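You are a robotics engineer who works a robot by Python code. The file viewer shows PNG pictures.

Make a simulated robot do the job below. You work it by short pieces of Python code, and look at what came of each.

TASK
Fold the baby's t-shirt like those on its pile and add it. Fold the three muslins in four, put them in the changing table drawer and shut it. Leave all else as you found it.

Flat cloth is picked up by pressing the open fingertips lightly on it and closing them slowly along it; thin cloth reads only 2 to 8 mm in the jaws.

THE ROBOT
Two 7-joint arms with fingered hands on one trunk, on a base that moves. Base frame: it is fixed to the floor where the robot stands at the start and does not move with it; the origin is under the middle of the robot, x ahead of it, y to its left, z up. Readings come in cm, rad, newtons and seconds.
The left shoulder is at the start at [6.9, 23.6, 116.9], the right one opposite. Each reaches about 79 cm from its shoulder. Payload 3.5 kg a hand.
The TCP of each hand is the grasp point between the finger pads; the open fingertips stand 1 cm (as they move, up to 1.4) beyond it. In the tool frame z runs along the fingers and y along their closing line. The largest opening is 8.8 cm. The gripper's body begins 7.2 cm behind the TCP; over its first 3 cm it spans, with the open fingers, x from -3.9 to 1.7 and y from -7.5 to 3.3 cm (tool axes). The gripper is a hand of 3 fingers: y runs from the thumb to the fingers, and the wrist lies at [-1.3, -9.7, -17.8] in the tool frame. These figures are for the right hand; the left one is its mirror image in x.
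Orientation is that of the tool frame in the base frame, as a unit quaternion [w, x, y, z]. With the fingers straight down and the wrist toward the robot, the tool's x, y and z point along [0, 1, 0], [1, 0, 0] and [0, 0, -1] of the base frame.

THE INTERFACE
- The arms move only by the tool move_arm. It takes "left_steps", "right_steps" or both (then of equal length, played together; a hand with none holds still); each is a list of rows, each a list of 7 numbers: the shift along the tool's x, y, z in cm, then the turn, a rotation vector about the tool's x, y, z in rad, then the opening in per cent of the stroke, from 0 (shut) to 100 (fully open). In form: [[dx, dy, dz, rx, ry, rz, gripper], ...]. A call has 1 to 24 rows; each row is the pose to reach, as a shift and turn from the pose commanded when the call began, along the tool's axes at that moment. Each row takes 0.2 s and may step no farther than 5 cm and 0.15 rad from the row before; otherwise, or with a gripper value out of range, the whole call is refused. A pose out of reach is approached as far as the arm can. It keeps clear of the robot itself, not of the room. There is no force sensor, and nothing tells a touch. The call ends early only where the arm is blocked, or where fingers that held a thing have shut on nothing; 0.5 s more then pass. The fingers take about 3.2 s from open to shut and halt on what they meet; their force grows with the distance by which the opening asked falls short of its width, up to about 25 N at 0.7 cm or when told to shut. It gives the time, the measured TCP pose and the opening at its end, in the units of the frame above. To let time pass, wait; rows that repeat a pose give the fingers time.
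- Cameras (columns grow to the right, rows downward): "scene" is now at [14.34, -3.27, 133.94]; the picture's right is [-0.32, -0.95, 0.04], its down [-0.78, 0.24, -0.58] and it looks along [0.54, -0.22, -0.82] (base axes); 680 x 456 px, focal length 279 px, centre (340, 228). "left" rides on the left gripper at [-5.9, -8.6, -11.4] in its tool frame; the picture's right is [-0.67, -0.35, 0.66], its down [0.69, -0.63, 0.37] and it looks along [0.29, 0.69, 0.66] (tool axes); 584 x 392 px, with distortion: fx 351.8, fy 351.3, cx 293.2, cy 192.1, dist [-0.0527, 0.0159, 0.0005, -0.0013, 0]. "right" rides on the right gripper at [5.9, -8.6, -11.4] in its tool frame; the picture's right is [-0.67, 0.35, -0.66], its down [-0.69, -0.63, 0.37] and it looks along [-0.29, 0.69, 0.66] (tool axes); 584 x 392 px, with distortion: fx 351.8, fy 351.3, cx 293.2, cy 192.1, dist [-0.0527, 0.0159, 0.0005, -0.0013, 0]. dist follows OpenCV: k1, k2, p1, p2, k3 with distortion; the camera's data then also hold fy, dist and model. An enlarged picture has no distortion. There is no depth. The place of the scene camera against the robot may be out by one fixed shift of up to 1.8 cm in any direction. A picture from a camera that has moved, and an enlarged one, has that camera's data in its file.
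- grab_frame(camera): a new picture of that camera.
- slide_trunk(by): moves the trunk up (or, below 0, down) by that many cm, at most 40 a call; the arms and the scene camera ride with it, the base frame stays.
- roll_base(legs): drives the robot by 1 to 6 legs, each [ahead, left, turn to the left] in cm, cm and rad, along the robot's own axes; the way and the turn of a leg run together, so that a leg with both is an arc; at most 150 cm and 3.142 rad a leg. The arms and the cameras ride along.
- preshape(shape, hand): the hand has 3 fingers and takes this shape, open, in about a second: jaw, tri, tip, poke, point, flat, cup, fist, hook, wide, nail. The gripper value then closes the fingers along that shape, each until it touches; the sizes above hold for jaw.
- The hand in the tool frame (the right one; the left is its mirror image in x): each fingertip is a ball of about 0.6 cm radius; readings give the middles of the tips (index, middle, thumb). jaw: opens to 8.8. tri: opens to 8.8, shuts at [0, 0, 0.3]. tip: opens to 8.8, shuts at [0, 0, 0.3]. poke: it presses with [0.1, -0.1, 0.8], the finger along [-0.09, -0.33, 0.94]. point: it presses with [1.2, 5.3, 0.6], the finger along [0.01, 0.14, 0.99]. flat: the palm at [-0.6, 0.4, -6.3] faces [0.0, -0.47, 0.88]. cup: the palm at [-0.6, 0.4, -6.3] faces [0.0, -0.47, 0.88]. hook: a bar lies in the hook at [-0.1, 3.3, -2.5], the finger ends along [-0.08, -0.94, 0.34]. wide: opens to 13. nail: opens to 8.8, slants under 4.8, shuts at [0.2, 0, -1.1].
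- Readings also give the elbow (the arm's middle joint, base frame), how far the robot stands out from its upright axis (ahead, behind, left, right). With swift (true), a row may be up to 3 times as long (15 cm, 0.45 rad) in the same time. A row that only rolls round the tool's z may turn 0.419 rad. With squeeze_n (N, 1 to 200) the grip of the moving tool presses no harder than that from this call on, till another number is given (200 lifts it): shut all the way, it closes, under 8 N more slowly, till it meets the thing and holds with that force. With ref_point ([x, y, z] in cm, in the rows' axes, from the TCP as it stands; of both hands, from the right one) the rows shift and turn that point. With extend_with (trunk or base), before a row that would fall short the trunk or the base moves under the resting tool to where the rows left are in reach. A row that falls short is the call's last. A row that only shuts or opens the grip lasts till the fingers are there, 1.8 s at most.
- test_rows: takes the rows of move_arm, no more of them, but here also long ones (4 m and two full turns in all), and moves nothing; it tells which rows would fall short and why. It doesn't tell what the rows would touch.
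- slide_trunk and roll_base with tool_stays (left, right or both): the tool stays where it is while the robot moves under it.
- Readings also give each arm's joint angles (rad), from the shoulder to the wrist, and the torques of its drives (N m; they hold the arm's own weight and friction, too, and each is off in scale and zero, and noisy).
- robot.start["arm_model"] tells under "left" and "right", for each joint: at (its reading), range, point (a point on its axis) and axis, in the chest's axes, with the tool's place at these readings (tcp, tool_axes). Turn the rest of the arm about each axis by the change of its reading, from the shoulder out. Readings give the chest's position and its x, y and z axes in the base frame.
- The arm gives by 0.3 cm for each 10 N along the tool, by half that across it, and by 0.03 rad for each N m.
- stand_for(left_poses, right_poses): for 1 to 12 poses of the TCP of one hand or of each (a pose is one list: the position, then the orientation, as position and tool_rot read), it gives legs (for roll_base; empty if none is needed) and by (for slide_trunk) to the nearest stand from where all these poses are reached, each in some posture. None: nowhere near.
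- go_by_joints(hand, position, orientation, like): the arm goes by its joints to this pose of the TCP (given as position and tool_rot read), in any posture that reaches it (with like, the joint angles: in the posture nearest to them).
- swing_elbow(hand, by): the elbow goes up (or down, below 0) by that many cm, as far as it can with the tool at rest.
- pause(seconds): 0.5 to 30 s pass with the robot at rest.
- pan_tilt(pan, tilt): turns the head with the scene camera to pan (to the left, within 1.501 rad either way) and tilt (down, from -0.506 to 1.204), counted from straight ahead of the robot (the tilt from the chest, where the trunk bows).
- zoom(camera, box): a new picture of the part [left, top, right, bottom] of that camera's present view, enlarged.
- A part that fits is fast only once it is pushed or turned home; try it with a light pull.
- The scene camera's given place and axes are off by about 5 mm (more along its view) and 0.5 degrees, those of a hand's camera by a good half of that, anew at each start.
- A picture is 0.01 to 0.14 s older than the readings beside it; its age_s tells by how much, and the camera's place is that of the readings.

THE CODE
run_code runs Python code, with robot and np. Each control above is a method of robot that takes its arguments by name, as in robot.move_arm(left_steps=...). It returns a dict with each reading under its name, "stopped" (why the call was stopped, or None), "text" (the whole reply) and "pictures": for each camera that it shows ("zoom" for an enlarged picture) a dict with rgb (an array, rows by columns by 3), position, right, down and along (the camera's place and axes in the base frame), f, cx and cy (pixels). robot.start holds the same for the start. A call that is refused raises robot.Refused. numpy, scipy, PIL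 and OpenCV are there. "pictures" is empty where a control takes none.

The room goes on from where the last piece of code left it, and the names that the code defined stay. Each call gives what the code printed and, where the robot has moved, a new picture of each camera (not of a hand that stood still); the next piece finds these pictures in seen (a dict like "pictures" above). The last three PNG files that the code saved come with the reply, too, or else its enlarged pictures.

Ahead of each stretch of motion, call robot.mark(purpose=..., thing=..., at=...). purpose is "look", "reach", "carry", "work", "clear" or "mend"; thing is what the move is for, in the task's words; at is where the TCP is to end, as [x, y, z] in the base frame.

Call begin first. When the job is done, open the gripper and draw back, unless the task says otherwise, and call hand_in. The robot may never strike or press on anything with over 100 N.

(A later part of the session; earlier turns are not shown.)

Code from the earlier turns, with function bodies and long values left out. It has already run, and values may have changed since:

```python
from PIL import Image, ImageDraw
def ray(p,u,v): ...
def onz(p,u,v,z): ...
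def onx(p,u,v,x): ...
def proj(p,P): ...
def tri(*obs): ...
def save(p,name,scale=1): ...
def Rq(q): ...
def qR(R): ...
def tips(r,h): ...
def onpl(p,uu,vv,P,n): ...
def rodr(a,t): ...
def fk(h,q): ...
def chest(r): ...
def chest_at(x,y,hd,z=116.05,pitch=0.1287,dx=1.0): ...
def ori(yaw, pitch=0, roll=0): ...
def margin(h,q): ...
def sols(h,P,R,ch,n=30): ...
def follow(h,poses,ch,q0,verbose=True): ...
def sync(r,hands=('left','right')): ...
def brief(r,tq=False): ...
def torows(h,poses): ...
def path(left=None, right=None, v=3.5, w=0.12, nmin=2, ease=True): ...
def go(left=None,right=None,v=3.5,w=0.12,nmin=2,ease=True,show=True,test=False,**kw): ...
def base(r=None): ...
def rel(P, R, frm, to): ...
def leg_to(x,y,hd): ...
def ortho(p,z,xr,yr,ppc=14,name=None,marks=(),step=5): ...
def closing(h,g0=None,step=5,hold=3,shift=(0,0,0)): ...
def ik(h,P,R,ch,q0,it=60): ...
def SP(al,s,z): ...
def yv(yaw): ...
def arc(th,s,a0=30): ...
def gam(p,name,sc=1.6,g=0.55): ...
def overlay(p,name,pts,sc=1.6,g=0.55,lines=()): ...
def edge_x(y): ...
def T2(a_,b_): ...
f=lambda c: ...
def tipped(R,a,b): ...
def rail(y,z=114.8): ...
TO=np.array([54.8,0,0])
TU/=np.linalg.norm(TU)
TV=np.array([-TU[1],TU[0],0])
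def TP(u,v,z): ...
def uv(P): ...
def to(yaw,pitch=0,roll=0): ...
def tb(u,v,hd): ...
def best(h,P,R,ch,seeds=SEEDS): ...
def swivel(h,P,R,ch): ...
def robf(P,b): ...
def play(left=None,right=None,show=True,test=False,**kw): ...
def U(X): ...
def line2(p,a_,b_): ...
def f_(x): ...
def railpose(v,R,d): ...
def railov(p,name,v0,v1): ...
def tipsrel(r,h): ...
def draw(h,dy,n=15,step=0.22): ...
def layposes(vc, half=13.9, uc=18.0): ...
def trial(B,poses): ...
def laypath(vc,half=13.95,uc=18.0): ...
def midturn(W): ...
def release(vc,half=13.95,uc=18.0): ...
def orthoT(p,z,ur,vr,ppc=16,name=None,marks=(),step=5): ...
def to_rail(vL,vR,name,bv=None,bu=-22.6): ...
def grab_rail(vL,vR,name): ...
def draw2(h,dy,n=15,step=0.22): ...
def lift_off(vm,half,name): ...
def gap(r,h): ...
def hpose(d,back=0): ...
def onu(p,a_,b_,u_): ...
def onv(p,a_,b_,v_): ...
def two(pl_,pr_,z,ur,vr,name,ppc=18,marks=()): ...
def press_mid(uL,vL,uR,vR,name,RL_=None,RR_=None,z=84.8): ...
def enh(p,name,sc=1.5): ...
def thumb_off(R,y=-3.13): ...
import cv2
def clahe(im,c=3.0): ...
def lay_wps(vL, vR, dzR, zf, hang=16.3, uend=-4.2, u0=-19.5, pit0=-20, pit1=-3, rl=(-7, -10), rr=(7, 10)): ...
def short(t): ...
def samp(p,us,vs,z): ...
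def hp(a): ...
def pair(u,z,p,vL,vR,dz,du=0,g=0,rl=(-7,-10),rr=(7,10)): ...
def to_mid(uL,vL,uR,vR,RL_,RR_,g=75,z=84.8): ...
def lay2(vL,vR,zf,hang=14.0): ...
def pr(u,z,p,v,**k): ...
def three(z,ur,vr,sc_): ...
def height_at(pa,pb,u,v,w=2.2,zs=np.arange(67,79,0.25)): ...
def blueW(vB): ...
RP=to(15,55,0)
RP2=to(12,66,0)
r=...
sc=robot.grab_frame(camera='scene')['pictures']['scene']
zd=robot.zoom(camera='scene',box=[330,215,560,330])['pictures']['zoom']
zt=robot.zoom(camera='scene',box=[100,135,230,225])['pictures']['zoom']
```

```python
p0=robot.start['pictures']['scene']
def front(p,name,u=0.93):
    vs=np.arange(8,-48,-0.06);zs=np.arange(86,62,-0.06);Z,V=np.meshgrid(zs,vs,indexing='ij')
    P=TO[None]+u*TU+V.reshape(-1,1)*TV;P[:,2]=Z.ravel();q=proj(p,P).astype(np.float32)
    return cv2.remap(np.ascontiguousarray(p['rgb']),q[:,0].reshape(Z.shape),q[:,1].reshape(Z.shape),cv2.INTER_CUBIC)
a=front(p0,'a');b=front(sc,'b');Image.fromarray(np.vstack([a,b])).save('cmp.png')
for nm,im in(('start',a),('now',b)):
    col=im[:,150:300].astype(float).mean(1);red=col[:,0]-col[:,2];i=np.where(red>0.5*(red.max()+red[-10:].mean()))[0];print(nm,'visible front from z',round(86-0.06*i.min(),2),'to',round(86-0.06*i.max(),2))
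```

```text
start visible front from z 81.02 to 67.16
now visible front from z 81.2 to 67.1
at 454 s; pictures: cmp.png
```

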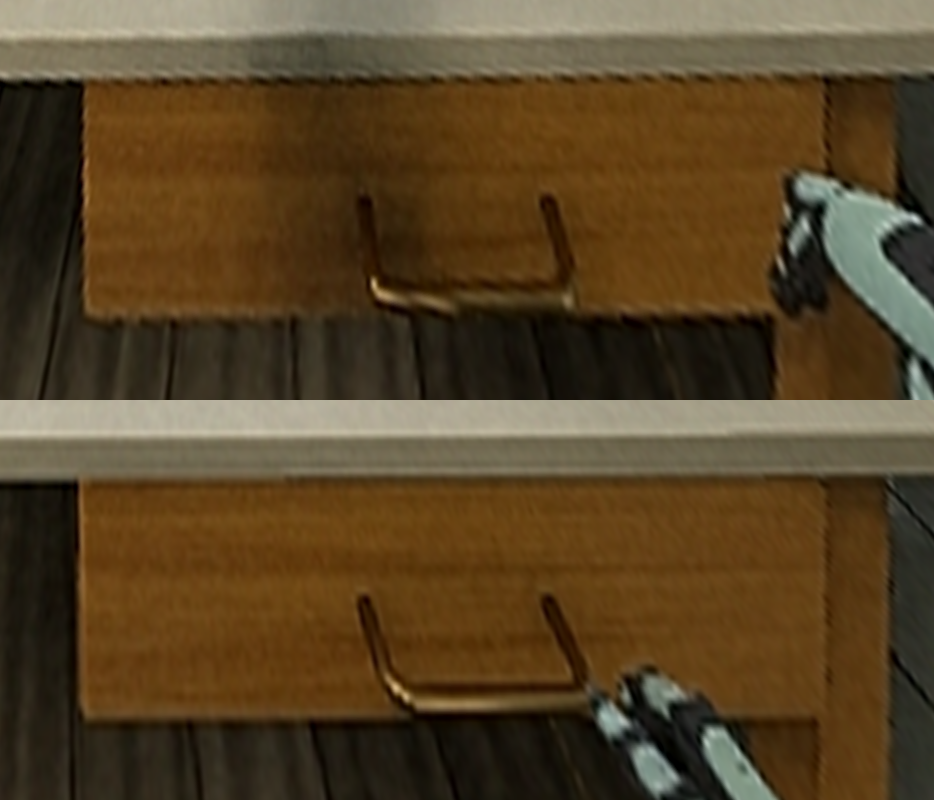

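Request:
hand_in()

```text
Handed in.
```

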